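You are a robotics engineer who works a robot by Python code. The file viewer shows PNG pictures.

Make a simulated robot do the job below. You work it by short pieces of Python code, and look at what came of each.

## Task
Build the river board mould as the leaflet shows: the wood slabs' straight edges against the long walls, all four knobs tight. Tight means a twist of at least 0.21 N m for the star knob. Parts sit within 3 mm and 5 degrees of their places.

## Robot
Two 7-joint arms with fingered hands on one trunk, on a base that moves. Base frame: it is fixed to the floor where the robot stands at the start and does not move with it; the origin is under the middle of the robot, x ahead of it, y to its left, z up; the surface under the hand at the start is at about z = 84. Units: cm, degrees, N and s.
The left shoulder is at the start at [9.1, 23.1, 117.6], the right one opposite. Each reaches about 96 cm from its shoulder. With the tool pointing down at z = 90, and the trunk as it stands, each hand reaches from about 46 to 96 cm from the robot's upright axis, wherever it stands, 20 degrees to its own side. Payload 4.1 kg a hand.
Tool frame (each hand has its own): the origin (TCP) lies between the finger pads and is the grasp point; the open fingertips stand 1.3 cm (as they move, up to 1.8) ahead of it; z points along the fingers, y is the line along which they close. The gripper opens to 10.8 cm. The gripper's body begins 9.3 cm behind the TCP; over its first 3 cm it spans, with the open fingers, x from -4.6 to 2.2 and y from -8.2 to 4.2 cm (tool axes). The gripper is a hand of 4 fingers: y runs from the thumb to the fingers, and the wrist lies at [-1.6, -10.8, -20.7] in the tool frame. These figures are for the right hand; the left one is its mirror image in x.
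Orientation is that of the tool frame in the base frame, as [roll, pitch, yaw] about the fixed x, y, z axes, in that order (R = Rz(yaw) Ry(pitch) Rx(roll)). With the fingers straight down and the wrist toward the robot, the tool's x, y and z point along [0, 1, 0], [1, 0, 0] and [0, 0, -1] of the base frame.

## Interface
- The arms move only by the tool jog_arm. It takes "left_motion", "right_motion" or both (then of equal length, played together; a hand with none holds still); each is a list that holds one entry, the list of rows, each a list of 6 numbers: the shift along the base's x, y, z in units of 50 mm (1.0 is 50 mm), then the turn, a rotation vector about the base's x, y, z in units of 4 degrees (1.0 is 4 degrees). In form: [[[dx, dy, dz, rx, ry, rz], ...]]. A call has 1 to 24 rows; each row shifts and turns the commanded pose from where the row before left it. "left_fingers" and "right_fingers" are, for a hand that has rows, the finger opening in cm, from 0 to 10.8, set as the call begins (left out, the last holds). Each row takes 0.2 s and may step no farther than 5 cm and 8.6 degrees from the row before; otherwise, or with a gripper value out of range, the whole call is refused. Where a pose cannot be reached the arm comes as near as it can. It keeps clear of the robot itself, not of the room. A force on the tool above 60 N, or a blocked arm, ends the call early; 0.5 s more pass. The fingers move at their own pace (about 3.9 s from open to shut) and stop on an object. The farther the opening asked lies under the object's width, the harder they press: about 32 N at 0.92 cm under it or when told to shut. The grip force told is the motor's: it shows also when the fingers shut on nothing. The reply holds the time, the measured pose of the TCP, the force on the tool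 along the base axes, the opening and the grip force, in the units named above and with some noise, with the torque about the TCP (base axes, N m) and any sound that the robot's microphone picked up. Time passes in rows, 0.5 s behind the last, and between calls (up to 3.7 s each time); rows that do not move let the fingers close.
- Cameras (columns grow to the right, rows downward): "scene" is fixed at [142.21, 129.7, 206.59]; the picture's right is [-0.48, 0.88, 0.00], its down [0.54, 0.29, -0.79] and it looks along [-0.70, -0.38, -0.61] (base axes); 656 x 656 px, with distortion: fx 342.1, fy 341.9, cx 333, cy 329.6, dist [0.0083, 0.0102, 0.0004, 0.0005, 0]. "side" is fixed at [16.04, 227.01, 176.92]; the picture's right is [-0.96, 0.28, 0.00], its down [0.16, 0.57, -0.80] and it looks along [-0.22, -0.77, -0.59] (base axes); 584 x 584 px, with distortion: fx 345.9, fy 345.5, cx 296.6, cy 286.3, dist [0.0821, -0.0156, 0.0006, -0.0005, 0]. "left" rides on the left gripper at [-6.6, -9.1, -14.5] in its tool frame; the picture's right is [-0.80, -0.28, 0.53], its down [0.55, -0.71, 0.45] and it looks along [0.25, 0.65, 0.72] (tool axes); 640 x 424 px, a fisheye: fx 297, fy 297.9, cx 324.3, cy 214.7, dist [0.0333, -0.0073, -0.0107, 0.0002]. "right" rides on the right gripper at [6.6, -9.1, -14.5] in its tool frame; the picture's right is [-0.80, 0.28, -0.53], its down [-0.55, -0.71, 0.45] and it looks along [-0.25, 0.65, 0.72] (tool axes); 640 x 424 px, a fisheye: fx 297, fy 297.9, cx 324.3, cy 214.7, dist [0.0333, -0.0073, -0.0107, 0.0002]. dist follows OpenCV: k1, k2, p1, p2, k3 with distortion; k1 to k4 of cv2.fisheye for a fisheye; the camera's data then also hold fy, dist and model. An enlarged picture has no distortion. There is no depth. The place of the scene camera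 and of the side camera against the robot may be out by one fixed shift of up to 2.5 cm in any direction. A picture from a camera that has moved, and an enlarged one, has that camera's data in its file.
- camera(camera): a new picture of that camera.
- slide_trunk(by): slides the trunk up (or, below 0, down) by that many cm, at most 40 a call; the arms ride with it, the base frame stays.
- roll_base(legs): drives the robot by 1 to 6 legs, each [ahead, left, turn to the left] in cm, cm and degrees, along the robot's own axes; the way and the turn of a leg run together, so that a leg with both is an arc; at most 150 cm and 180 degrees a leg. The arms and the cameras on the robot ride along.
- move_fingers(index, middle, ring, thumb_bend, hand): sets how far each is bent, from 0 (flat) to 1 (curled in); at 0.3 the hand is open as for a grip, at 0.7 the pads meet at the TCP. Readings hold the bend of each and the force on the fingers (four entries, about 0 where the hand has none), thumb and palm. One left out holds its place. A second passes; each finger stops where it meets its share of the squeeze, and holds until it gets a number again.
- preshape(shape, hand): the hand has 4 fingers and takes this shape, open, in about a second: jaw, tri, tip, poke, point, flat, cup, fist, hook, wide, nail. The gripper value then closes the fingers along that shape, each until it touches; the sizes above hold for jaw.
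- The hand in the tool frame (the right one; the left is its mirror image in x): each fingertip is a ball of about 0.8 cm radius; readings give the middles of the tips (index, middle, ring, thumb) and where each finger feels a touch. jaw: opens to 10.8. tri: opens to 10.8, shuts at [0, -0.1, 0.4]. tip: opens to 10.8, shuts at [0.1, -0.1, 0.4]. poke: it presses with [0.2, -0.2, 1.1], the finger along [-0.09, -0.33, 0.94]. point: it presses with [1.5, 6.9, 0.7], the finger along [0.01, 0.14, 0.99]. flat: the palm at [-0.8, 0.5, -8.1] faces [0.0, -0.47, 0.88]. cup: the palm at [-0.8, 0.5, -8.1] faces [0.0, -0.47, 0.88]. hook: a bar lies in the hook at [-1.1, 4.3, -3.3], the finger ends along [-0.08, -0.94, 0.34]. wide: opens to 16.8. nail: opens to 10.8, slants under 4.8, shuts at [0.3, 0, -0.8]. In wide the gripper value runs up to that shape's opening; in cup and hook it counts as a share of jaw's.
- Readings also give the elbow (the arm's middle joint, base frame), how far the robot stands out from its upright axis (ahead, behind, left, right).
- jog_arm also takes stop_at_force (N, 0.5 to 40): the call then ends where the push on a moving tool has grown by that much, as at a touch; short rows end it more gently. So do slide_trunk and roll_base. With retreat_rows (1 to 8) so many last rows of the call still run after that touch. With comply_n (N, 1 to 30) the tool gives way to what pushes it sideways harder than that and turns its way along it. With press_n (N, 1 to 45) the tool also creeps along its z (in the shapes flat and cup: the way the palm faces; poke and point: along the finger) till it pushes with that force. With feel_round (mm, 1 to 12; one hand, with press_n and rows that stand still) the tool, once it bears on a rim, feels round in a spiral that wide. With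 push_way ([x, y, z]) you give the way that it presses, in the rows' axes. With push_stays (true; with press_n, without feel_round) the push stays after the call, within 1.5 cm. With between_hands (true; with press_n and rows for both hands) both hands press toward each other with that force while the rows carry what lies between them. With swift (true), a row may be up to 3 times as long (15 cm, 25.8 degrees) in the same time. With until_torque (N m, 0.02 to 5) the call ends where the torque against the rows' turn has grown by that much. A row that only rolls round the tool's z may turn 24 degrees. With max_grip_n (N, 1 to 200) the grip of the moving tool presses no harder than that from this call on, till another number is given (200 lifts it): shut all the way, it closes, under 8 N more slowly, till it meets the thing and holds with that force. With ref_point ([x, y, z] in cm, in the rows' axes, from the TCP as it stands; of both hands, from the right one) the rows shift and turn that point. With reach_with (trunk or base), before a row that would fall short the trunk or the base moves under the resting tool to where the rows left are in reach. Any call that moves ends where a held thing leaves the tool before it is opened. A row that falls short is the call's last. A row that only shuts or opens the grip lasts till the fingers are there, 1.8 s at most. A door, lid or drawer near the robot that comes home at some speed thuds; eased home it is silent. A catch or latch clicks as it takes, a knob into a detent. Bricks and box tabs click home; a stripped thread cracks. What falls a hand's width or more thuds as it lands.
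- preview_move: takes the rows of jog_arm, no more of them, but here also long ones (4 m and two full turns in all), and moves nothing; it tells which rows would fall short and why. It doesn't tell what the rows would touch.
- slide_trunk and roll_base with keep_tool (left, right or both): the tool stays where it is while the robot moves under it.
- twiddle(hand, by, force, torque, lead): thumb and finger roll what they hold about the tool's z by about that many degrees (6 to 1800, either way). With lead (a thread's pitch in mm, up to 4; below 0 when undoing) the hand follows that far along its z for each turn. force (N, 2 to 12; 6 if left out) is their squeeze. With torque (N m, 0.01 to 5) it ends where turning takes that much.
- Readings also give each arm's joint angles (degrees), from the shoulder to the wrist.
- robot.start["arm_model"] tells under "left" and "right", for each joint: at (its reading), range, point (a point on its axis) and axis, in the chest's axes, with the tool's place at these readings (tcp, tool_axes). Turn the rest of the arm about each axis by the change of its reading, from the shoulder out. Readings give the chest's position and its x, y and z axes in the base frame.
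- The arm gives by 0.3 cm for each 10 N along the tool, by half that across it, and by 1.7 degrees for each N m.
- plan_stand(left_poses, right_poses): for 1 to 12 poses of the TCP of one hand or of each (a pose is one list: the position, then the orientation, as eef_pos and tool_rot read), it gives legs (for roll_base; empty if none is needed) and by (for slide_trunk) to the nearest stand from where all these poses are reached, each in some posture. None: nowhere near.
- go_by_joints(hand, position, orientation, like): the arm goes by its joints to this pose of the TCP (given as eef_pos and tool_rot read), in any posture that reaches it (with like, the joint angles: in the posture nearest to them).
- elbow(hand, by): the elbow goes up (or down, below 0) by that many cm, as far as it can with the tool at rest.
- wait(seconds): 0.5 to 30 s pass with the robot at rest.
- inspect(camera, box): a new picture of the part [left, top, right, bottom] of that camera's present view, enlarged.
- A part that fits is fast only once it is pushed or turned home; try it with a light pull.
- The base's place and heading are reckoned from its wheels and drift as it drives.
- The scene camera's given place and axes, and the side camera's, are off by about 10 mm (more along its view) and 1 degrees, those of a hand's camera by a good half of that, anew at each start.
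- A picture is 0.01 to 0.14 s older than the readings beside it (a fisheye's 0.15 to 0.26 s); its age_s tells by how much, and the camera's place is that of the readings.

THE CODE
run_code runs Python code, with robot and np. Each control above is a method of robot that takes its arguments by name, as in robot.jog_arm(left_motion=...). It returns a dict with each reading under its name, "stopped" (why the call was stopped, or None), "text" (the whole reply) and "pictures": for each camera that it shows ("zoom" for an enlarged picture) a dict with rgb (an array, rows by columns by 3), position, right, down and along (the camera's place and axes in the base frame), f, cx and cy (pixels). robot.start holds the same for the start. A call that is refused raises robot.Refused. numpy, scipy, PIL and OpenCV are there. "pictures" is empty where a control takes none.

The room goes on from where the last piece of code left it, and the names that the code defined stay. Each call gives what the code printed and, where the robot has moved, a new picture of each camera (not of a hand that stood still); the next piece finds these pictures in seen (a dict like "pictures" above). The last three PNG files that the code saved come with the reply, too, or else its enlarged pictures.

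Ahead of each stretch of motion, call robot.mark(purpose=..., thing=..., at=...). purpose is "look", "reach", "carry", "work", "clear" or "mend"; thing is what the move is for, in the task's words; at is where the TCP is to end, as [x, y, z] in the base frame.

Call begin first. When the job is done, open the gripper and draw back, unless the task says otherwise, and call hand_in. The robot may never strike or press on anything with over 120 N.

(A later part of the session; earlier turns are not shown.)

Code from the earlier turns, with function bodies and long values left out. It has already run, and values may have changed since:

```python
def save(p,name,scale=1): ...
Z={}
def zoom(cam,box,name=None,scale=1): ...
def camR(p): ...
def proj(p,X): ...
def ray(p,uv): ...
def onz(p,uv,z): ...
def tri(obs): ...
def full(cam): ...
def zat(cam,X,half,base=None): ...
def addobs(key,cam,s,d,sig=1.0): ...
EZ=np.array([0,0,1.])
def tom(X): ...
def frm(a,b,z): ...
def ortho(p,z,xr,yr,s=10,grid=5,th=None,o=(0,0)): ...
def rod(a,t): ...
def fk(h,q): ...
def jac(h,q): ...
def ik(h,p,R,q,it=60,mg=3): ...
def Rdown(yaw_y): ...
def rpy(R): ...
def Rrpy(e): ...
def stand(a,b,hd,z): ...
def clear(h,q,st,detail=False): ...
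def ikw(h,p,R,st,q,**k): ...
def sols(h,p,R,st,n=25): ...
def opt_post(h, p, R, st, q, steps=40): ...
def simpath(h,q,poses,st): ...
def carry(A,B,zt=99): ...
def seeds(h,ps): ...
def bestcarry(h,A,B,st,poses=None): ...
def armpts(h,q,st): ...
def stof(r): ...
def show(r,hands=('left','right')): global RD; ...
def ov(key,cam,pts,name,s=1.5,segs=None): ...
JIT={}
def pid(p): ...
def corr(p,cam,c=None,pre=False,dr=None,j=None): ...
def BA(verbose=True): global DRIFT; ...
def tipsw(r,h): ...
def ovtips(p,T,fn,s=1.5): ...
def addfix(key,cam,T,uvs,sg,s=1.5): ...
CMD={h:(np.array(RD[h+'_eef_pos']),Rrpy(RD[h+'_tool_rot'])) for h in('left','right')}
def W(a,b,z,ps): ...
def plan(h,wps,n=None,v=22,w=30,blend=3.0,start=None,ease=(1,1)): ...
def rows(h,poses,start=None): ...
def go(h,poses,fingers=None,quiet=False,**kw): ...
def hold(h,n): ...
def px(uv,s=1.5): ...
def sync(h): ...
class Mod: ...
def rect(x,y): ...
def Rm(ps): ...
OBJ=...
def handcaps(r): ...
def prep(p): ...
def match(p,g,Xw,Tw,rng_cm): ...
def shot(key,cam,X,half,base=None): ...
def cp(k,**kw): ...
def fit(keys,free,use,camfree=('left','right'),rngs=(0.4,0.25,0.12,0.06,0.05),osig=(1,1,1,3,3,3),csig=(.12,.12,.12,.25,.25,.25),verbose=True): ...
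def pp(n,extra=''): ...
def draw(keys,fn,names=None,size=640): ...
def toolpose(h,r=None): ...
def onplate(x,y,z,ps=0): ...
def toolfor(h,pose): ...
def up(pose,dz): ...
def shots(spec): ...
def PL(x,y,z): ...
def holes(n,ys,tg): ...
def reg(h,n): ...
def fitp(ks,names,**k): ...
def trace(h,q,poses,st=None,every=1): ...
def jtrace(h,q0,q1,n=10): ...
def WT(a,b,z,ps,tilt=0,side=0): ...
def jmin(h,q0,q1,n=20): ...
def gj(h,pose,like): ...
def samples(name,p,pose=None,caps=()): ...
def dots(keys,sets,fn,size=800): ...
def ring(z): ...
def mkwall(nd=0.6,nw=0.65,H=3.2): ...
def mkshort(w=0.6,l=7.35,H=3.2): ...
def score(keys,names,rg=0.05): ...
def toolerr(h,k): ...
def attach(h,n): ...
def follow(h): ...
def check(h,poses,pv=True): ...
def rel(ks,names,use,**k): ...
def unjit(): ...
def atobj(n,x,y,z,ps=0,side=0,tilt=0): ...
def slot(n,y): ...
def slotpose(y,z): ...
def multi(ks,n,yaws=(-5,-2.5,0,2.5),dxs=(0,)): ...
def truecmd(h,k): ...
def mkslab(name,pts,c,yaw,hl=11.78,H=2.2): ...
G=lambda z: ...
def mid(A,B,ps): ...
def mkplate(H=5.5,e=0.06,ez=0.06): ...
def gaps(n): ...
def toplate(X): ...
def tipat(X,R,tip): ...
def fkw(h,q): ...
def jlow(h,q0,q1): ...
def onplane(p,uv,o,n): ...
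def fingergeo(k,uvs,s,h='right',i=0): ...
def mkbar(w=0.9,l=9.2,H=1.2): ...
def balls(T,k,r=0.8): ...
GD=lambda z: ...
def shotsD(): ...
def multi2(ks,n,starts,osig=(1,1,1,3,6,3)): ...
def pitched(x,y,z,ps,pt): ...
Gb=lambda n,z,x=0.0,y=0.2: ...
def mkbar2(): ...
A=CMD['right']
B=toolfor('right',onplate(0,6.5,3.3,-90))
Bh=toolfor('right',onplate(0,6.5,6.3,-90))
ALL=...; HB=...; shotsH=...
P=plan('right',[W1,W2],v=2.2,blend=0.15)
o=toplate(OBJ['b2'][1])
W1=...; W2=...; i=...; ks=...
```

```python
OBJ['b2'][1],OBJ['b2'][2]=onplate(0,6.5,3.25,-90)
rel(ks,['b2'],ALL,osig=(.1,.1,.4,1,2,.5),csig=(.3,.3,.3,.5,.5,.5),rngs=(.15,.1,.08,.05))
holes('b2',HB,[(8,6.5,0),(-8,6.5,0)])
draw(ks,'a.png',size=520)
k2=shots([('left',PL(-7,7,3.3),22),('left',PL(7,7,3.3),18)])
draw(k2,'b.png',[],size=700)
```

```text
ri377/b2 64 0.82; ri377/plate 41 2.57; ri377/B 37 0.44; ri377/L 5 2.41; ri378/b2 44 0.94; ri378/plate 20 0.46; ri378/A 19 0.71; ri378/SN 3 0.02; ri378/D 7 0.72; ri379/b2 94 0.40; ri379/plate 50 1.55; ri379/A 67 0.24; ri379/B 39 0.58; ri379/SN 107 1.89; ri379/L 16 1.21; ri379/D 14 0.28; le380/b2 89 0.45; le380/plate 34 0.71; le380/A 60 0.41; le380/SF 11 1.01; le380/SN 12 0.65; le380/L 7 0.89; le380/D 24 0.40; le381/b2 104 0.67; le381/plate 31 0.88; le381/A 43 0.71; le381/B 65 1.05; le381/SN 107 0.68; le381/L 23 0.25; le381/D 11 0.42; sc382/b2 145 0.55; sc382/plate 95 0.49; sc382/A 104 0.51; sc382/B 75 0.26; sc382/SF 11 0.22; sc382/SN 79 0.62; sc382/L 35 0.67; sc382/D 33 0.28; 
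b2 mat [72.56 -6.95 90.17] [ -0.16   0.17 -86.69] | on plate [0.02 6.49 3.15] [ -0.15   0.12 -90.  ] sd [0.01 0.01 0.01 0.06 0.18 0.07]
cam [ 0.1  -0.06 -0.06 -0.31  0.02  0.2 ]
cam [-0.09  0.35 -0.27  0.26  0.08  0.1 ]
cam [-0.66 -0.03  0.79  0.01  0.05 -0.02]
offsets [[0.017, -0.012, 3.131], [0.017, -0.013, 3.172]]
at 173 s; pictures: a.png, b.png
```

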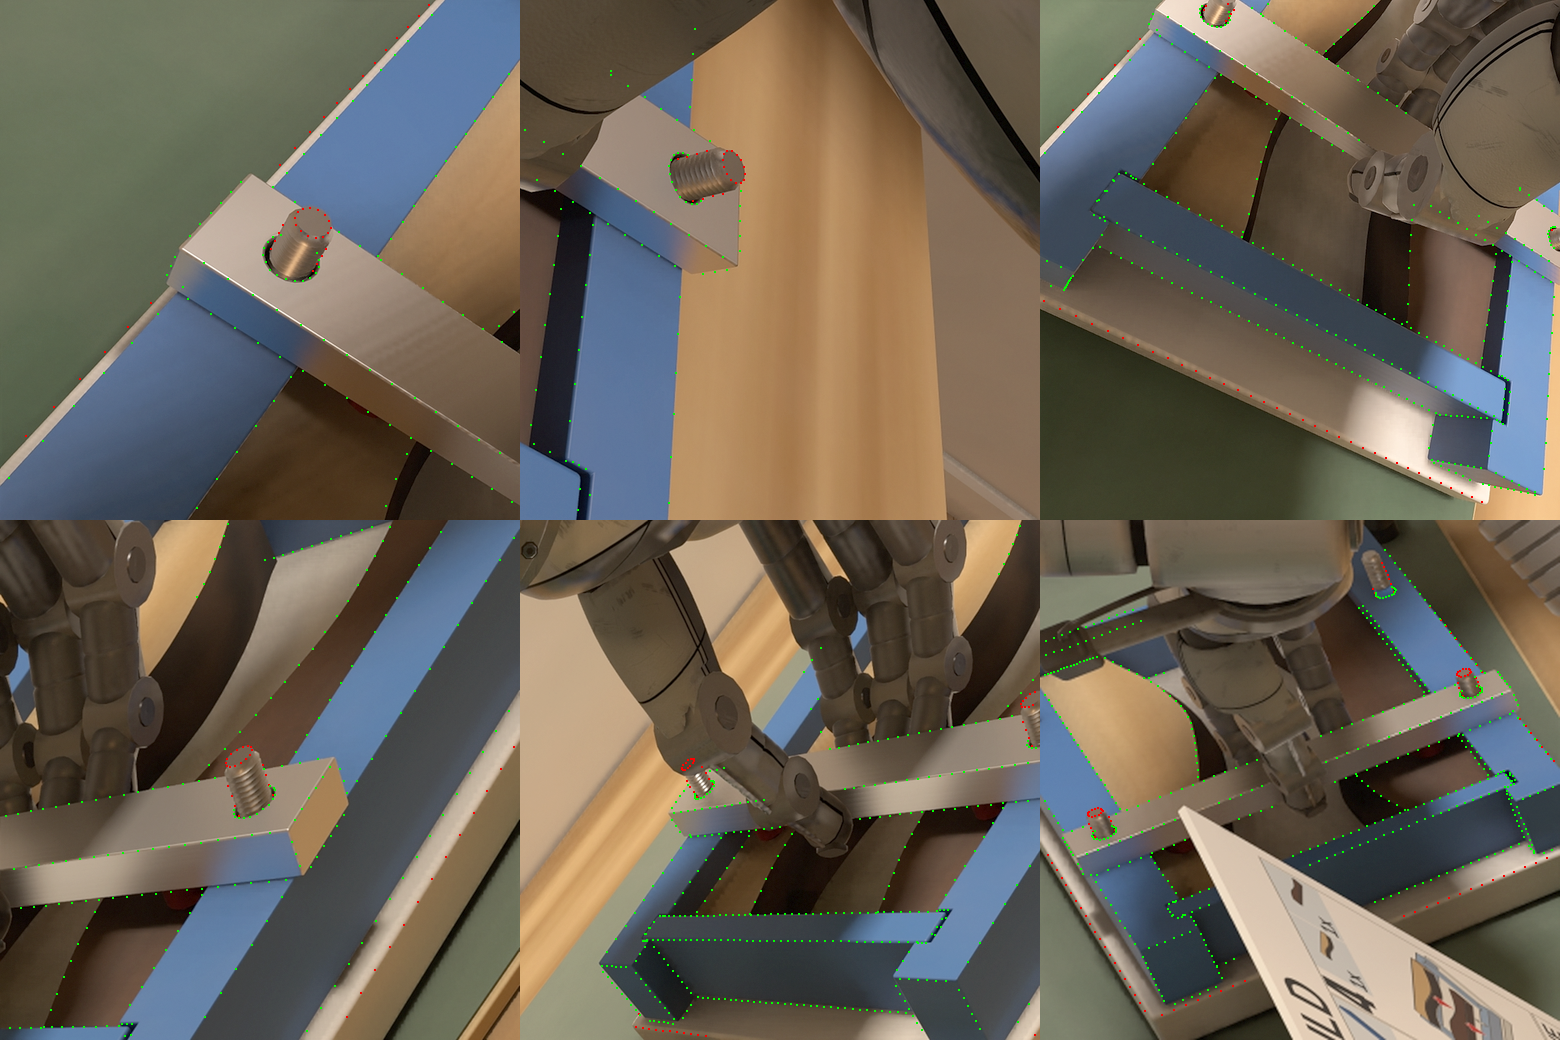

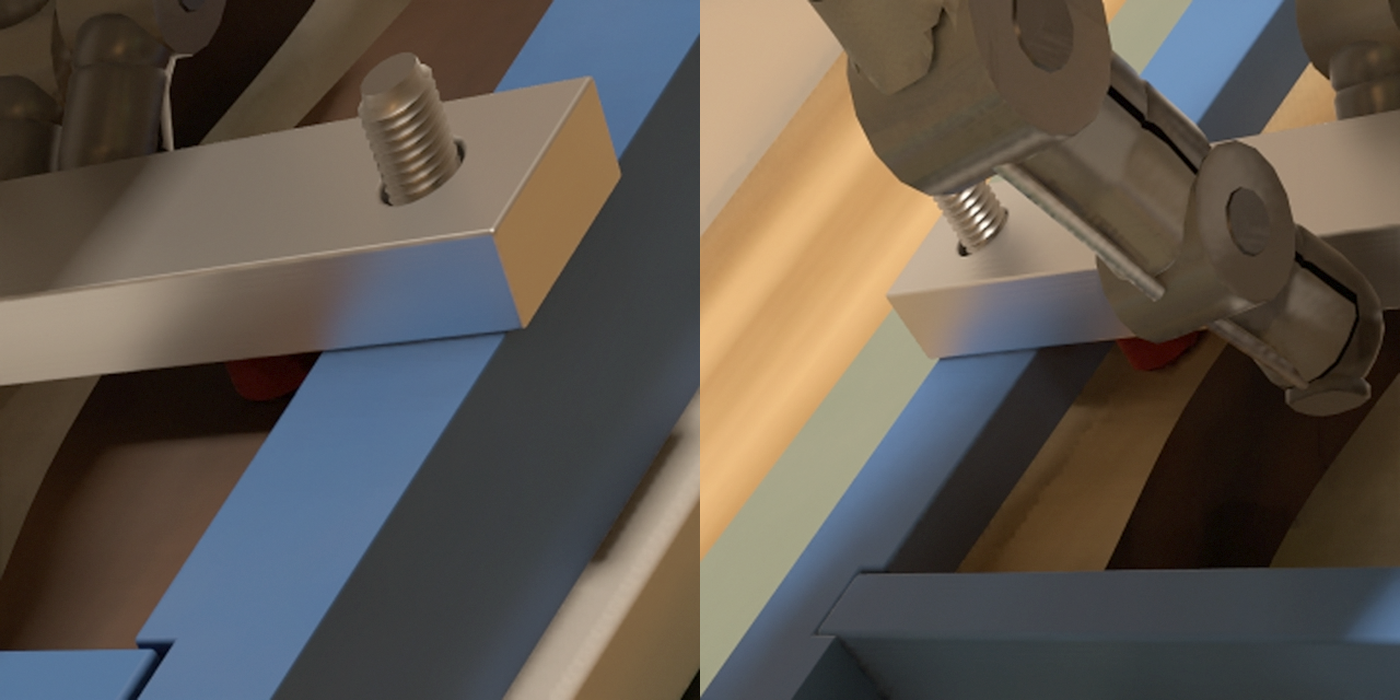

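```python
unjit(); A=CMD['right']
robot.mark(purpose='clear',thing='aluminium bar',at=up(A,5)[0].round(1).tolist())
r=go('right',[up(A,0.12)],fingers=3.9)
A=CMD['right']
robot.mark(purpose='reach',thing='second aluminium bar',at=Gb('b1',1.1)[0].round(1).tolist())
P=plan('right',[up(A,6.5),Gb('b1',9,0.15),Gb('b1',3.8,0.15)],v=22,blend=1.8)
if RD['right_opening']<3: P=[A]+P
if check('right',P):
    r=go('right',P)
    ks=shots([('right',OBJ['b1'][1]+OBJ['b1'][2]@[0,6,1],85),('right',OBJ['b1'][1]+OBJ['b1'][2]@[0,-7,1],70),('scene',OBJ['b1'][1]+EZ*2,20)])
    i=pid(Z[ks[0]]); JIT[i]=np.array([0,0.25,-0.25,0,-0.1,0.1])
    fit(ks,['b1'],[],camfree=('right',),csig=(.4,.4,.4,.4,.4,.4),osig=(.02,.02,.02,.1,.1,.1))
    e=toolerr('right',ks[0]); print(tom(e[0]),tom(e[1]))
    _,t,R=OBJ['b1']; print((tipsw(RD,'right')+e[0]-t)@R)
    draw(ks,'a.png',size=640)
```

```text
t 173.6 stopped None
  * right_touch : [[0.85, 0.75, 0.37], None, None, [-0.07, -1.37, 0.3]]
  * right joints allow a turn about the tool's z of : [220.0, -200.0]
  right mat [72.94 -7.24 90.71] psi -86.20 zdir [ 0.13 -1.9 ] F [0.55 0.23 0.2 ] T [0.   0.   0.01] open 2.04 grip 0.0 [0.4, 0.2, 0.0, 0.0, 0.7, 0.0]
    tips [[0.8, 1.47, 0.39], [-0.85, 1.44, 0.48], [-2.78, 1.48, -0.11], [-0.07, -2.21, 0.33]] q [72.7, 37.6, -95.4, 87.3, -114.9, 98.0, -21.9] {'right': 29.4, 'back': 27.1, 'leaf': 15.0, 'head': 23.5, 'chest': 14.2, 'table': 12.2}
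    cmd [73.04 -7.11 90.71]
n 16 max step 4.28 cm 0.23 deg sim q [  64.   59.  -94.   51. -113.   66.  -71.] clear 9.7 margin 13 err 0.01 dq 8
t 178.3 stopped None
  * right joints allow a turn about the tool's z of : [40.0, -60.0]
  right mat [ 84.54 -44.18  90.21] psi -87.00 zdir [-0.22  0.29] F [-0.21  0.24  0.1 ] T [-0.01  0.01  0.01] open 3.94 grip 0.0 [0.0, 0.0, 0.0, 0.1, 0.0, 0.1]
    tips [[0.85, 2.79, 0.46], [-0.94, 2.75, 0.45], [-2.75, 2.69, 0.02], [-0.19, -2.75, 0.23]] q [64.5, 60.3, -93.6, 52.9, -113.8, 66.7, -70.4] {'right': 9.8, 'back': 15.6, 'leaf': 51.4, 'head': 27.9, 'chest': 18.7, 'table': 12.3}
    cmd [ 84.64 -44.2   90.06]
ri385/b1 90 0.35; ri386/b1 39 0.27; sc387/b1 169 0.71; 
b1 mat [ 84.43 -44.06  86.27] [ -0.02  -0.04 -87.06] | on plate [  9.73 -31.25  -0.72] [  0.    -0.09 -90.37] sd [0.02 0.01 0.01 0.07 0.1  0.09]
cam [ 0.12  0.25 -0.2   0.2  -0.15  0.13]
[-0.11  0.23  0.09] [-0.1  -0.25  0.07]
[[ 2.68  0.85  3.55]
 [ 2.64 -0.94  3.57]
 [ 2.58 -2.75  4.  ]
 [-2.86 -0.2   3.82]]
at 178 s; pictures: scene, right, side, a.png
```

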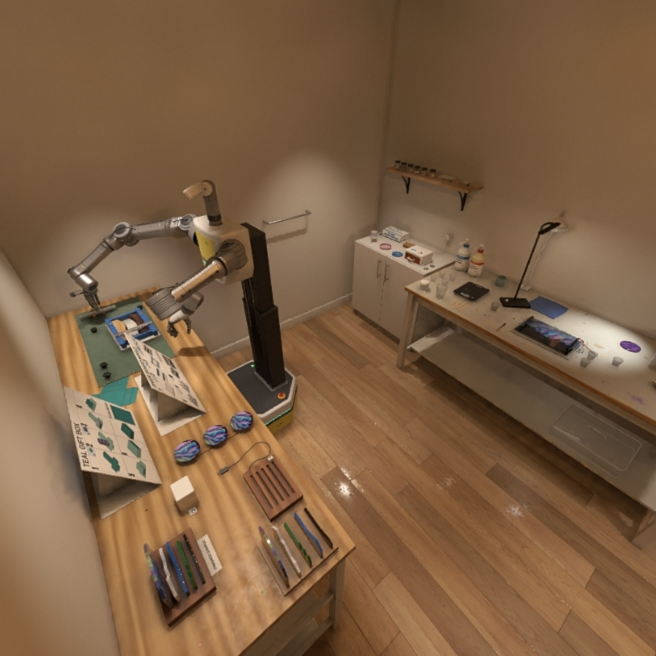

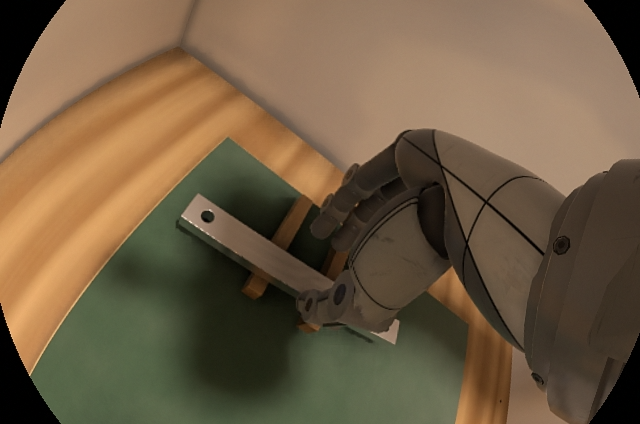

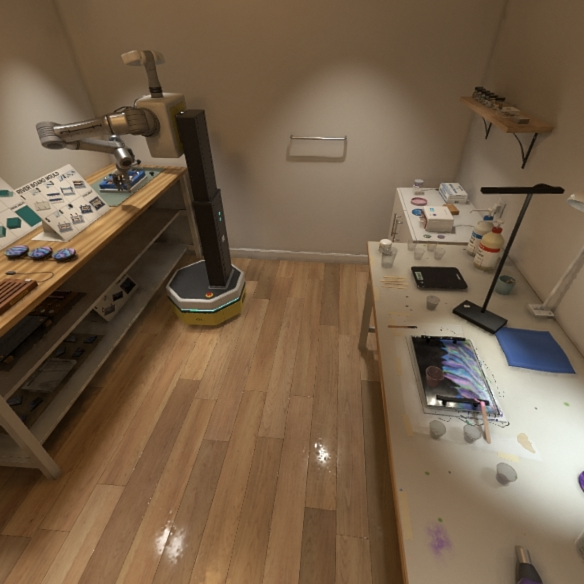

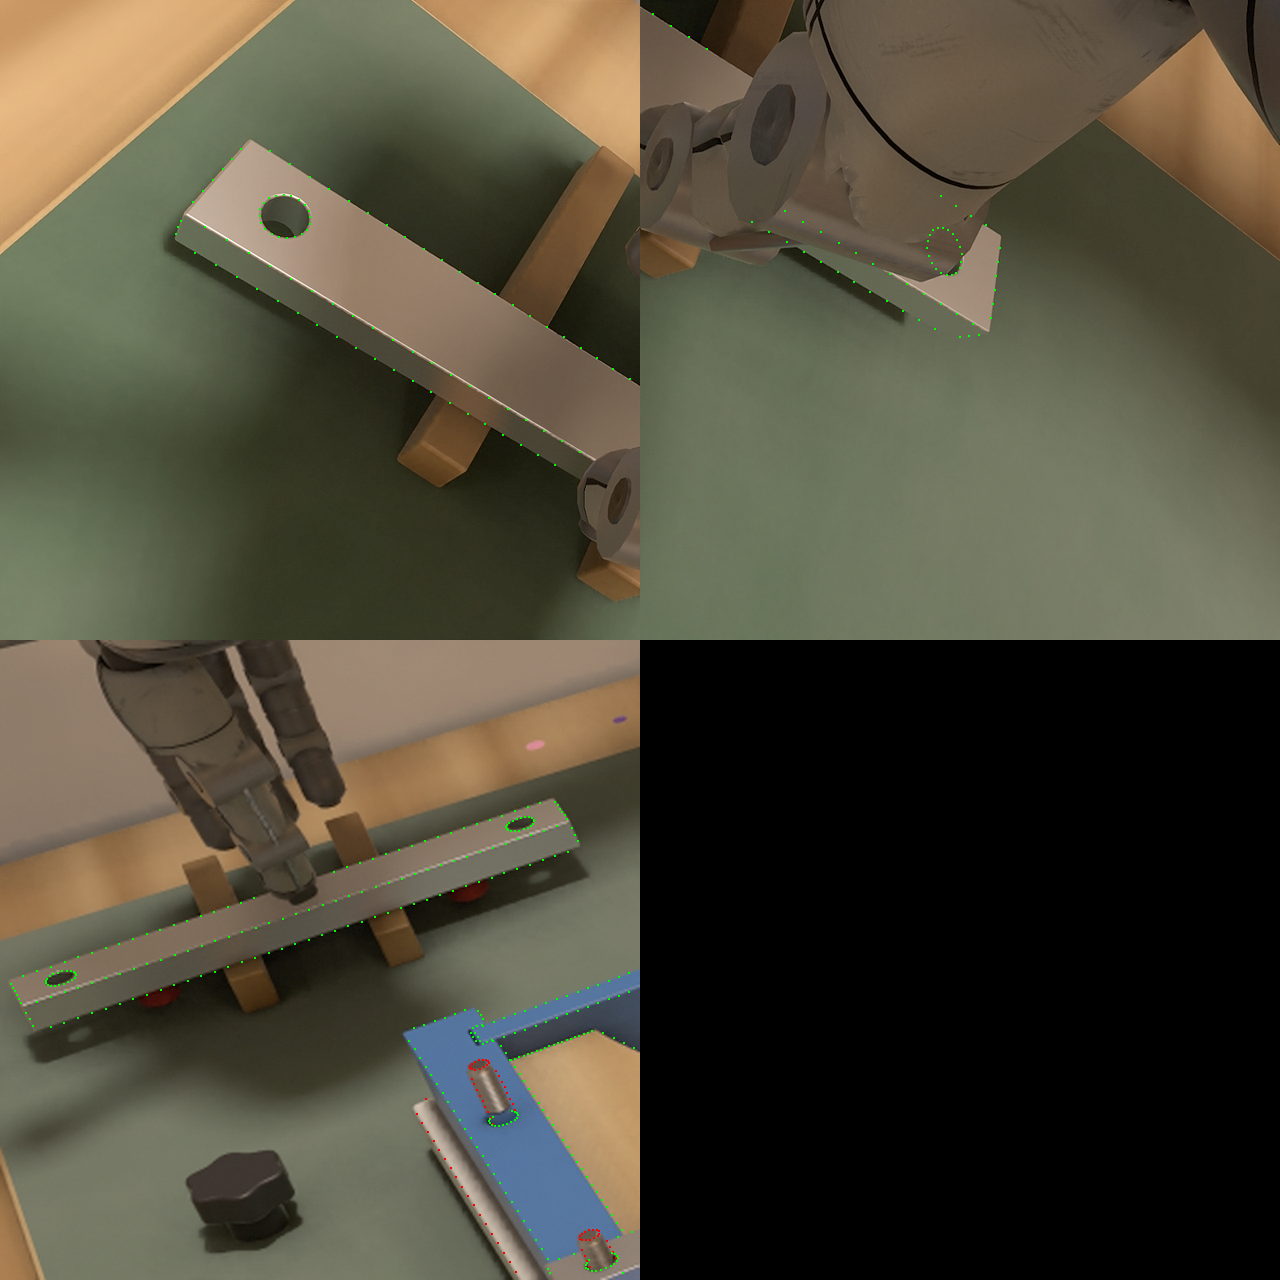

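```python
P=plan('right',[Gb('b1',1.05,0.2,0.25)],v=5)
r=go('right',P,stop_at_force=3)
if not r['stopped']:
    r=go('right',hold('right',1),fingers=0,max_grip_n=20)
    ks=shots([('right',OBJ['b1'][1]+OBJ['b1'][2]@[0,6,1],85),('right',OBJ['b1'][1]+OBJ['b1'][2]@[0,-7,1],70),('scene',OBJ['b1'][1]+EZ*2,20)])
    i=pid(Z[ks[0]]); JIT[i]=np.array([0.1,0.25,-0.25,0.2,-0.1,0.2])
    fit(ks,['b1'],[],camfree=('right',),csig=(.4,.4,.4,.4,.4,.4),osig=(.1,.5,.05,.5,3,3)[:0]+(.5,.1,.05,.5,3,3))
    e=toolerr('right',ks[0]); print(tom(e[0]),tom(e[1]))
    _,t,R=OBJ['b1']; print((tipsw(RD,'right')+e[0]-t)@R)
    draw(ks,'b.png',size=500)
    if 1.3<r['right_opening']<2.3 and r['right_finger forces'][4]>10:
        attach('right','b1'); A=CMD['right']
        B=toolfor('right',onplate(0,-6.5,3.15,-90)); Bh=toolfor('right',onplate(0.05,-6.6,6.2,-90))
        robot.mark(purpose='carry',thing='second aluminium bar',at=B[0].round(1).tolist())
        P=plan('right',[up(A,9),up(Bh,2.0),Bh],v=18,blend=2.0)
        if check('right',P):
            r=go('right',P); follow('right')
            ks=shotsH(-6.5)
            i=pid(Z[ks[0]]); JIT[i]=np.array([0.1,0.05,-0.15,-0.2,-0.1,0.1])
            ALL=['A','B','SF','SN','L','D','b2']
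            rel(ks,['b1'],ALL,osig=(1,1,1,3,6,3),csig=(.3,.3,.3,.5,.5,.5))
            holes('b1',HB,[(8,-6.5,0),(-8,-6.5,0)])
            draw(ks,'a.png',size=520)
```

```text
t 180.1 stopped None
  * right joints allow a turn about the tool's z of : [30.0, -60.0]
  right mat [ 84.62 -44.23  87.35] psi -87.00 zdir [-0.22  0.29] F [-0.22  0.02 -0.9 ] T [-0.01 -0.01  0.02] open 3.94 grip 0.2 [0.1, 0.0, 0.1, 0.1, 0.0, 0.0]
    tips [[0.85, 2.79, 0.46], [-0.94, 2.75, 0.45], [-2.75, 2.69, 0.02], [-0.19, -2.75, 0.23]] q [62.2, 57.3, -93.4, 48.3, -113.8, 64.3, -71.1] {'right': 9.7, 'back': 15.6, 'leaf': 51.5, 'head': 28.0, 'chest': 18.2, 'table': 9.5}
    cmd [ 84.69 -44.25  87.32]
t 181.8 stopped None
  * left_mean force : [-0.02, -0.05, 0.02]
  * right_mean force : [-0.07, 0.12, 0.12]
  * right_touch : [[0.77, 0.91, 0.57], [-1.05, 0.91, 0.37], [-2.8, 0.95, -0.01], [-0.13, -1.26, 0.34]]
  * right joints allow a turn about the tool's z of : [30.0, -60.0]
  right mat [ 84.64 -44.22  87.33] psi -87.00 zdir [-0.22  0.29] F [ 1.05 -0.43  1.8 ] T [-0.03 -0.04  0.04] open 1.43 grip 19.6 [11.6, 4.5, 2.4, 0.0, 19.0, 0.0]
    tips [[0.76, 1.41, 0.51], [-1.04, 1.38, 0.42], [-2.85, 1.43, 0.03], [-0.08, -1.65, 0.25]] q [62.2, 57.2, -93.4, 48.4, -113.9, 64.3, -71.0] {'right': 9.9, 'back': 15.6, 'leaf': 51.4, 'head': 28.0, 'chest': 18.2, 'table': 9.4}
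    cmd [ 84.69 -44.25  87.32]
ri388/b1 84 0.43; ri389/b1 55 0.58; sc390/b1 161 0.70; 
b1 mat [ 84.43 -44.04  86.27] [ -0.36   0.36 -88.41] | on plate [  9.73 -31.23  -0.72] [ -0.35   0.31 -91.71] sd [0.09 0.02 0.05 0.21 0.38 0.37]
cam [-0.09  0.4  -0.2   0.17  0.02  0.06]
[-0.09  0.38 -0.06] [-0.16 -0.08  0.04]
[[ 1.18  0.92  0.49]
 [ 1.2  -0.88  0.58]
 [ 1.29 -2.69  0.96]
 [-1.86  0.    0.75]]
n 14 max step 3.55 cm 0.24 deg sim q [  73.   57.  -96.   95. -117.   91.  -32.] clear 9.2 margin 23 err 0.02 dq 7
t 185.9 stopped None
  * right_touch : [[0.78, 0.85, 0.45], [-0.99, 0.91, 0.42], [-2.69, 0.83, -0.03], [-0.11, -1.3, 0.29]]
  * right joints allow a turn about the tool's z of : [230.0, -180.0]
  right mat [ 73.53 -20.36  94.44] psi -85.40 zdir [ 0.12 -0.19] F [-0.38  0.38 -1.1 ] T [ 0.03 -0.01 -0.05] open 1.3 grip 20.2 [12.0, 4.6, 1.7, 0.0, 18.5, 0.0]
    tips [[0.76, 1.41, 0.51], [-1.04, 1.38, 0.42], [-2.85, 1.43, 0.03], [-0.08, -1.65, 0.25]] q [72.3, 56.8, -95.4, 95.8, -117.5, 91.6, -31.9] {'right': 18.5, 'back': 27.0, 'leaf': 28.3, 'head': 26.1, 'chest': 17.8, 'table': 16.2}
    cmd [ 73.61 -20.21  94.26]
ri391/b1 48 1.02; ri391/plate 11 0.17; ri391/B 64 0.54; ri391/SF 9 1.06; ri391/L 24 0.05; ri392/b1 19 0.78; ri392/plate 5 0.90; ri392/A 30 0.83; ri392/D 13 0.56; ri393/b1 35 0.83; ri393/plate 27 1.16; ri393/A 42 0.27; ri393/B 51 0.23; ri393/SF 27 1.82; ri393/L 42 0.29; ri393/D 41 0.24; ri393/b2 32 0.59; le394/b1 1 3.29; le394/plate 57 0.51; le394/A 84 0.47; le394/SF 52 0.32; le394/D 31 0.48; le394/b2 24 0.21; le395/b1 59 0.70; le395/plate 58 0.68; le395/A 49 0.21; le395/B 68 0.34; le395/SF 47 0.75; le395/L 80 0.18; le395/D 32 0.35; le395/b2 138 0.38; sc396/b1 75 0.95; sc396/plate 130 0.60; sc396/A 71 0.46; sc396/B 101 0.23; sc396/SF 13 0.57; sc396/SN 87 0.57; sc396/L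 40 0.35; sc396/D 85 0.51; sc396/b2 152 0.52; 
b1 mat [ 73.25 -19.62  93.46] [ -1.24   3.45 -88.88] | on plate [-0.03 -6.2   6.45] [ -1.23   3.4  -92.18] sd [0.02 0.01 0.01 0.08 0.46 0.1 ]
cam [ 0.03 -0.06 -0.32 -0.29  0.13  0.12]
cam [-0.24  0.18 -0.39 -0.13  0.06 -0.13]
cam [-0.6   0.27  0.65  0.13  0.05 -0.07]
offsets [[-0.036, 0.005, 6.282], [-0.022, 0.593, 6.624]]
at 186 s; pictures: scene, right, side, b.png, a.png
```

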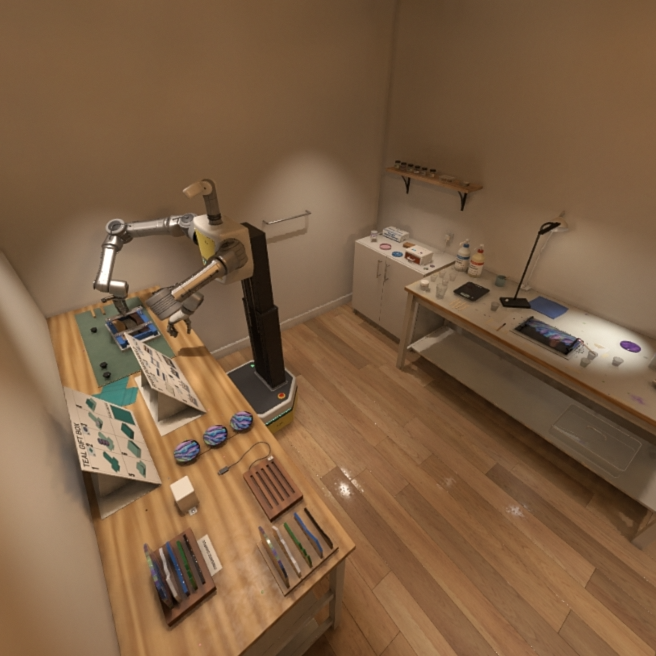

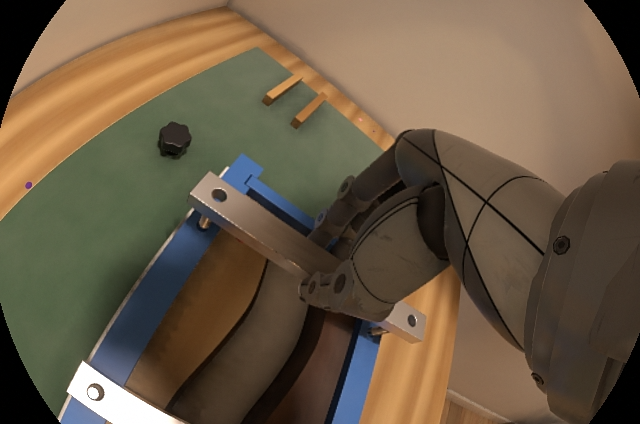

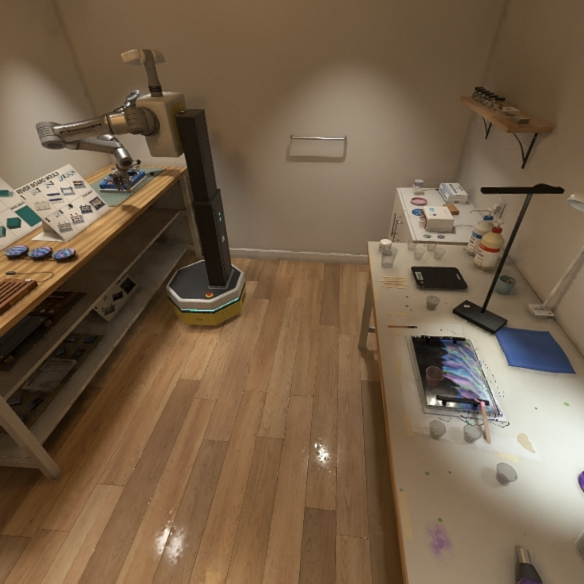

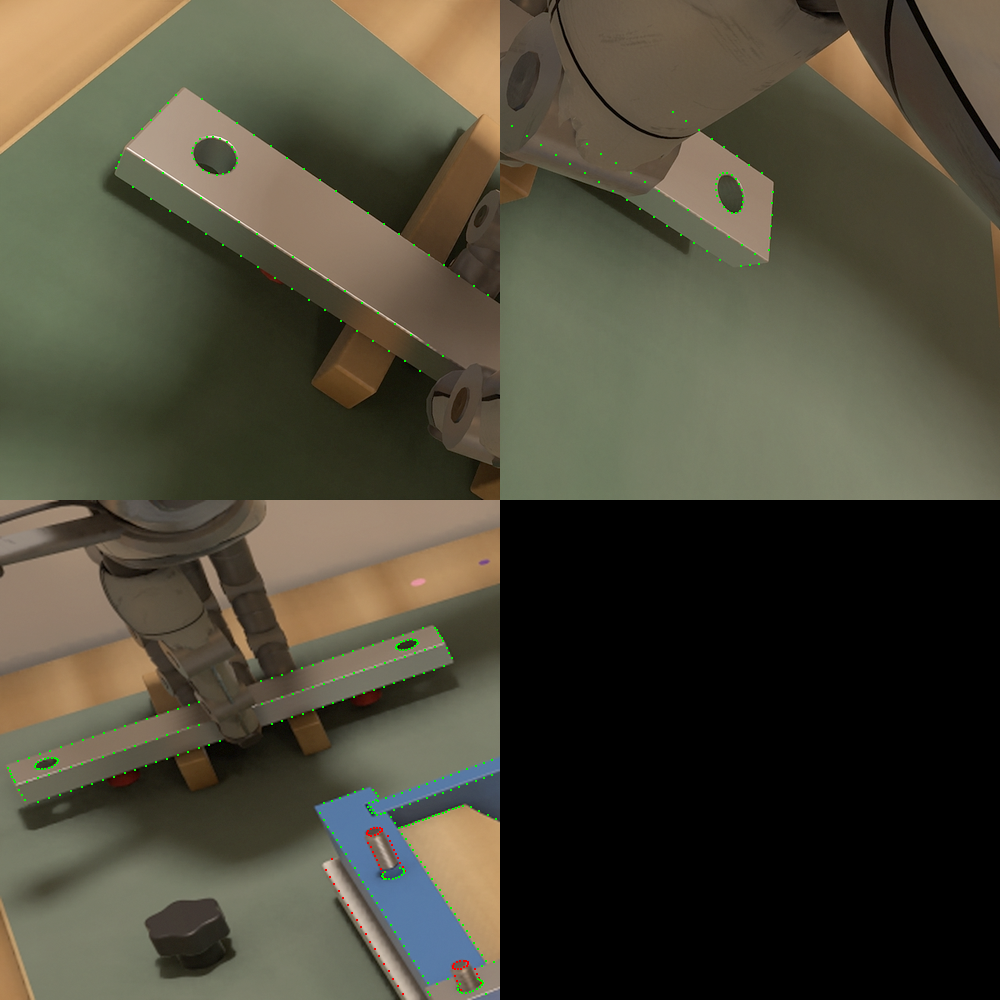

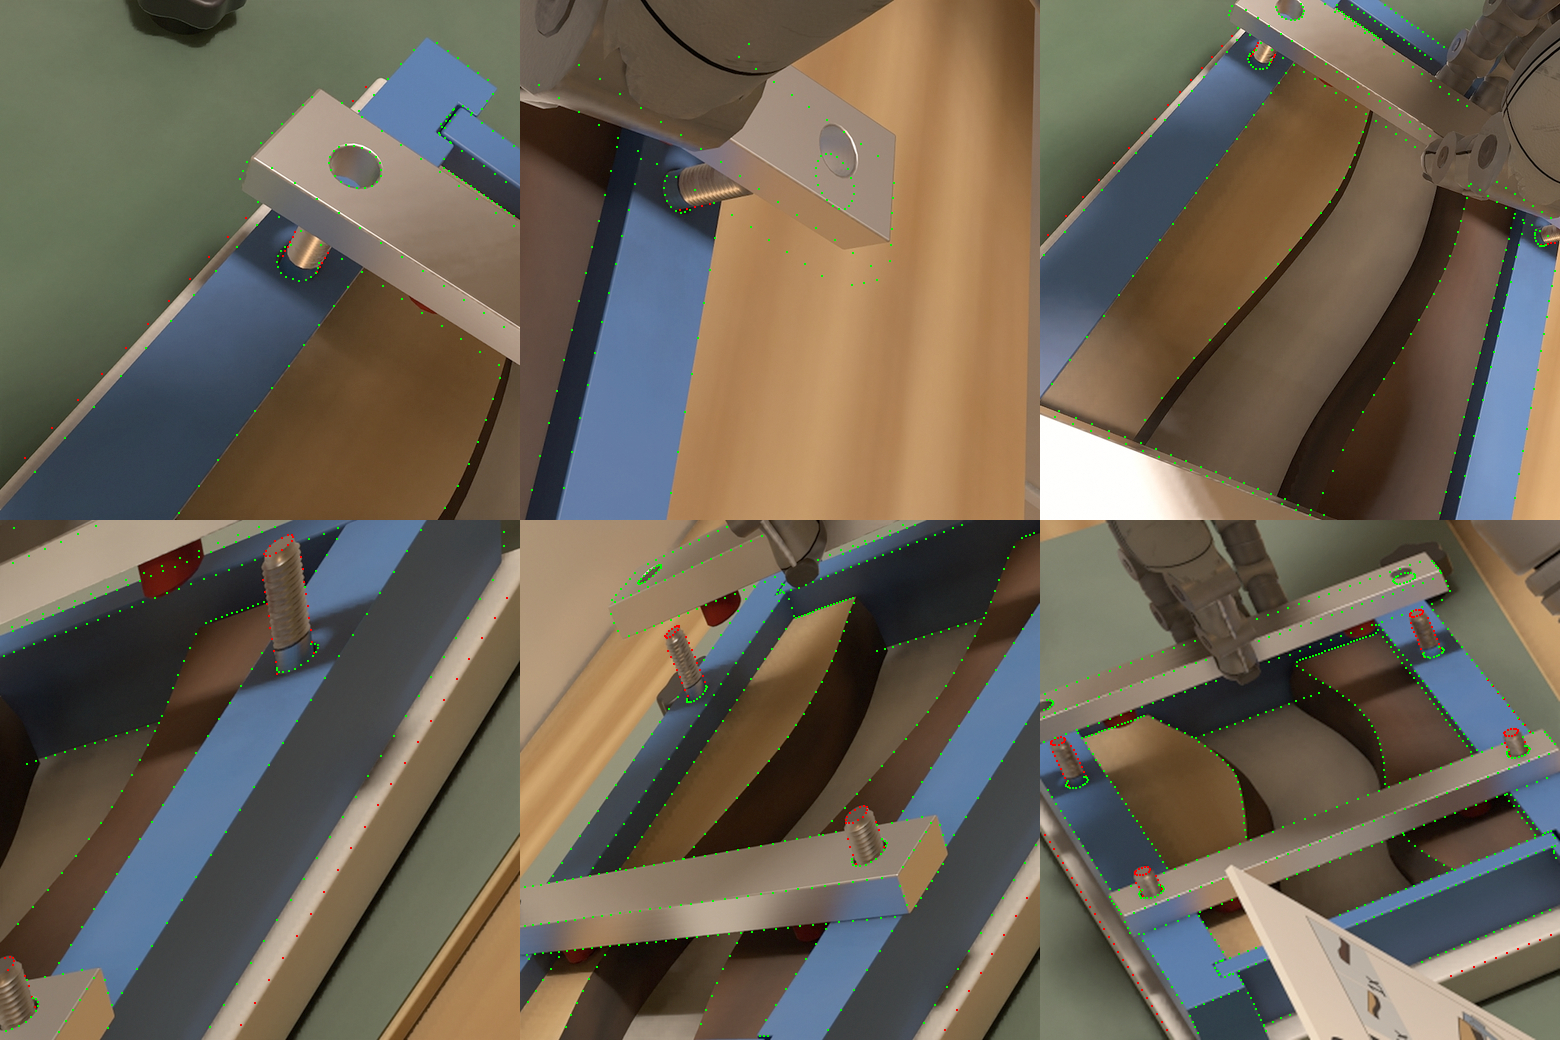

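```python
follow('right')
ks+=shots([('left',PL(-7,-6.5,6.5),35)])
multi2(ks,'b1',[(0,0,0,0,0,0),(0,0,.2,0,0,0),(0,-.1,.2,-.5,0,.5),(0,-.1,.2,-1,0,-.5)])
rel(ks,['b1'],ALL,osig=(1,1,1,3,6,3),csig=(.3,.3,.3,.5,.5,.5),rngs=(.12,.08,.05))
holes('b1',HB,[(8,-6.5,0),(-8,-6.5,0)])
draw([ks[i] for i in (0,1,2,6,4,5)],'a.png',size=520)
```

```text
b1 mat [ 73.25 -19.98  93.45] [ -1.1    1.94 -86.56] | on plate [-0.05 -6.55  6.44] [ -1.08   1.9  -89.87] 0.739
b1 mat [ 73.25 -19.97  93.45] [ -1.13   2.12 -86.59] | on plate [-0.04 -6.55  6.44] [ -1.11   2.07 -89.89] 0.726
b1 mat [ 73.25 -19.97  93.45] [ -1.13   2.11 -86.58] | on plate [-0.04 -6.55  6.44] [ -1.11   2.06 -89.89] 0.726
b1 mat [ 73.25 -19.97  93.45] [ -1.12   2.1  -86.58] | on plate [-0.04 -6.55  6.44] [ -1.11   2.05 -89.89] 0.728
ri391/b1 64 0.65; ri391/plate 11 0.22; ri391/B 65 0.51; ri391/SF 9 1.17; ri391/L 24 0.16; ri392/b1 54 0.49; ri392/plate 14 0.33; ri392/A 35 0.59; ri392/D 13 0.69; ri393/b1 72 0.75; ri393/plate 32 0.85; ri393/A 46 0.24; ri393/B 52 0.22; ri393/SF 27 1.83; ri393/L 42 0.31; ri393/D 42 0.25; ri393/b2 32 1.02; le394/b1 19 0.83; le394/plate 62 0.59; le394/A 84 0.47; le394/SF 52 0.29; le394/D 32 0.54; le394/b2 24 0.28; le395/b1 72 0.39; le395/plate 58 0.72; le395/A 49 0.28; le395/B 69 0.33; le395/SF 47 0.76; le395/L 80 0.15; le395/D 35 0.37; le395/b2 138 0.45; sc396/b1 137 0.37; sc396/plate 130 0.61; sc396/A 75 0.44; sc396/B 101 0.22; sc396/SF 13 0.40; sc396/SN 86 0.55; sc396/L 40 0.26; sc396/D 85 0.47; sc396/b2 152 0.55; le397/b1 17 0.89; le397/plate 44 0.57; le397/A 68 0.55; le397/SF 51 0.33; le397/L 7 0.67; le397/D 31 0.61; 
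b1 mat [ 73.25 -19.97  93.45] [ -1.15   2.14 -86.63] | on plate [-0.05 -6.54  6.44] [ -1.13   2.1  -89.93] sd [0.01 0.01 0.01 0.06 0.25 0.07]
cam [ 0.02 -0.06 -0.32 -0.29  0.14  0.11]
cam [-0.23  0.19 -0.4  -0.11  0.06 -0.1 ]
cam [-0.6   0.21  0.68  0.1   0.05 -0.06]
offsets [[-0.048, -0.029, 6.282], [-0.045, -0.059, 6.598]]
at 186 s; pictures: a.png
```

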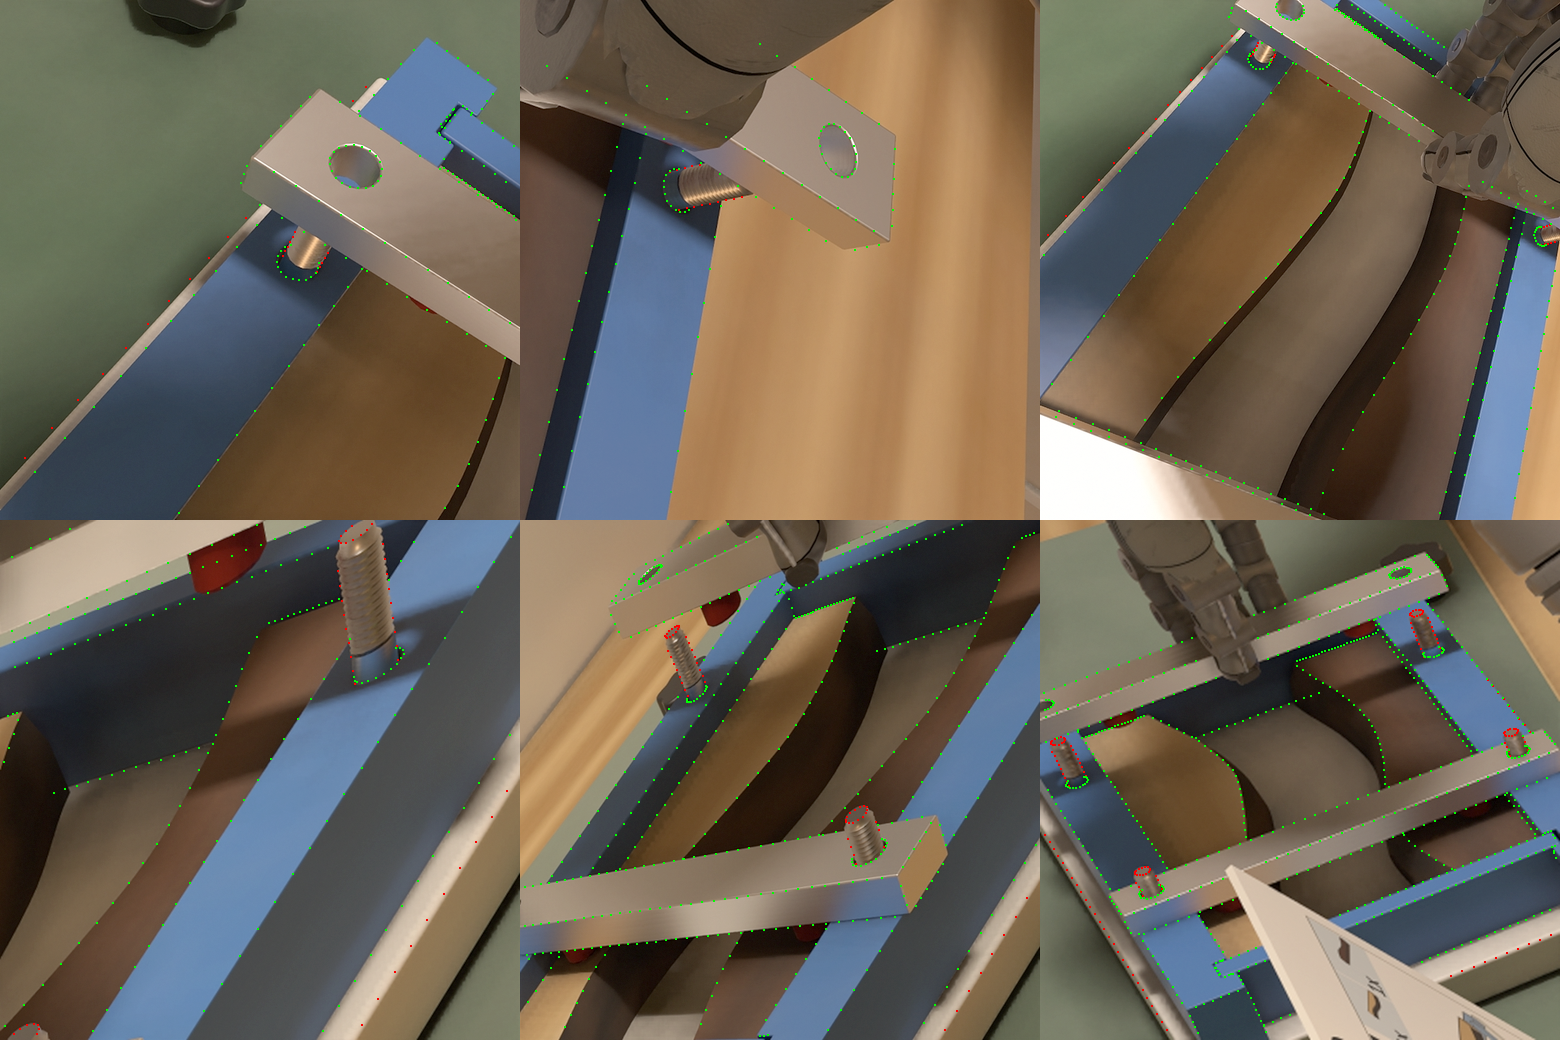

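```python
attach('right','b1')
W1=toolfor('right',pitched(-0.01,-6.5,5.85,-90,0.7)); W2=toolfor('right',pitched(0,-6.49,2.85,-90,0.7))
r=go('right',plan('right',[W1,W2],v=2.2,w=4,blend=0.15),stop_at_force=5); follow('right'); pp('b1')
ks=shotsH(-6.5)
i=pid(Z[ks[0]]); JIT[i]=np.array([0.02,-0.06,-0.25,-0.3,0.1,0.1])
OBJ['b1'][1],OBJ['b1'][2]=onplate(0,-6.5,max(3.15,toplate(OBJ['b1'][1])[2]),-90)
rel(ks,['b1'],ALL,osig=(.1,.1,.4,1,2,.5),csig=(.3,.3,.3,.5,.5,.5),rngs=(.25,.12,.08,.05))
holes('b1',HB,[(8,-6.5,0),(-8,-6.5,0)])
draw(ks,'a.png',size=520)
```

```text
t 188.8 stopped stopped in row 12 (right hand): the force on the tool changed by as much as was asked; the commanded pose now lies on the row's line, as far along as the tool got
  * right_touch : [[0.76, 0.91, 0.5], [-1.0, 0.86, 0.34], [-2.68, 0.82, 0.03], [-0.11, -1.25, 0.31]]
  * right joints allow a turn about the tool's z of : [230.0, -180.0]
  * stopped in row 12 (right hand) : the force on the tool changed by as much as was asked; the commanded pose now lies on the row's line, as far along as the tool got
  right mat [ 73.54 -20.24  91.33] psi -85.03 zdir [ 1.52 -1.27] F [ 0.92 -0.38 -0.2 ] T [-0.02  0.04 -0.05] open 1.36 grip 20.5 [11.9, 4.9, 1.8, 0.0, 18.4, 0.0]
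    tips [[0.76, 1.41, 0.51], [-1.04, 1.38, 0.42], [-2.85, 1.43, 0.03], [-0.14, -1.93, 0.37]] q [70.0, 54.1, -96.5, 93.8, -120.9, 90.4, -29.5] {'right': 19.5, 'back': 27.5, 'leaf': 27.8, 'head': 26.2, 'chest': 17.4, 'table': 12.9}
    cmd [ 73.54 -20.24  91.33]
b1 mat [ 73.2  -20.01  90.51] [ -0.07   1.09 -86.26] | on plate [-0.1  -6.59  3.49] [ -0.05   1.04 -89.57] 
ri398/b1 66 0.71; ri398/plate 27 0.22; ri398/B 49 0.25; ri398/SF 10 1.51; ri398/L 19 0.24; ri399/b1 48 0.80; ri399/plate 18 0.18; ri399/A 17 0.67; ri399/D 9 0.83; ri400/b1 89 0.57; ri400/plate 22 0.55; ri400/A 21 0.23; ri400/B 25 0.14; ri400/SF 21 0.82; ri400/L 32 0.43; ri400/D 32 0.32; ri400/b2 2 0.84; le401/b1 84 0.52; le401/plate 43 0.99; le401/A 73 0.44; le401/SF 30 0.71; le401/D 13 0.27; le401/b2 25 0.19; le402/b1 97 0.47; le402/plate 47 0.95; le402/A 49 0.18; le402/B 35 0.28; le402/SF 12 1.50; le402/SN 7 1.94; le402/L 44 0.30; le402/D 24 0.35; le402/b2 135 0.33; sc403/b1 145 0.54; sc403/plate 113 0.78; sc403/A 76 0.54; sc403/B 92 0.30; sc403/SF 51 0.33; sc403/SN 86 0.55; sc403/L 35 0.13; sc403/D 45 0.33; sc403/b2 152 0.57; 
b1 mat [ 73.26 -19.95  90.4 ] [ -1.49   0.93 -86.58] | on plate [-0.04 -6.53  3.39] [ -1.47   0.88 -89.88] sd [0.01 0.   0.01 0.05 0.18 0.06]
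cam [ 0.03  0.   -0.29 -0.26  0.17  0.12]
cam [-0.17  0.12 -0.16 -0.1   0.13 -0.19]
cam [-0.61  0.2   0.62  0.11  0.06 -0.08]
offsets [[-0.042, -0.013, 3.185], [-0.037, -0.052, 3.596]]
at 189 s; pictures: scene, right, side, a.png
```

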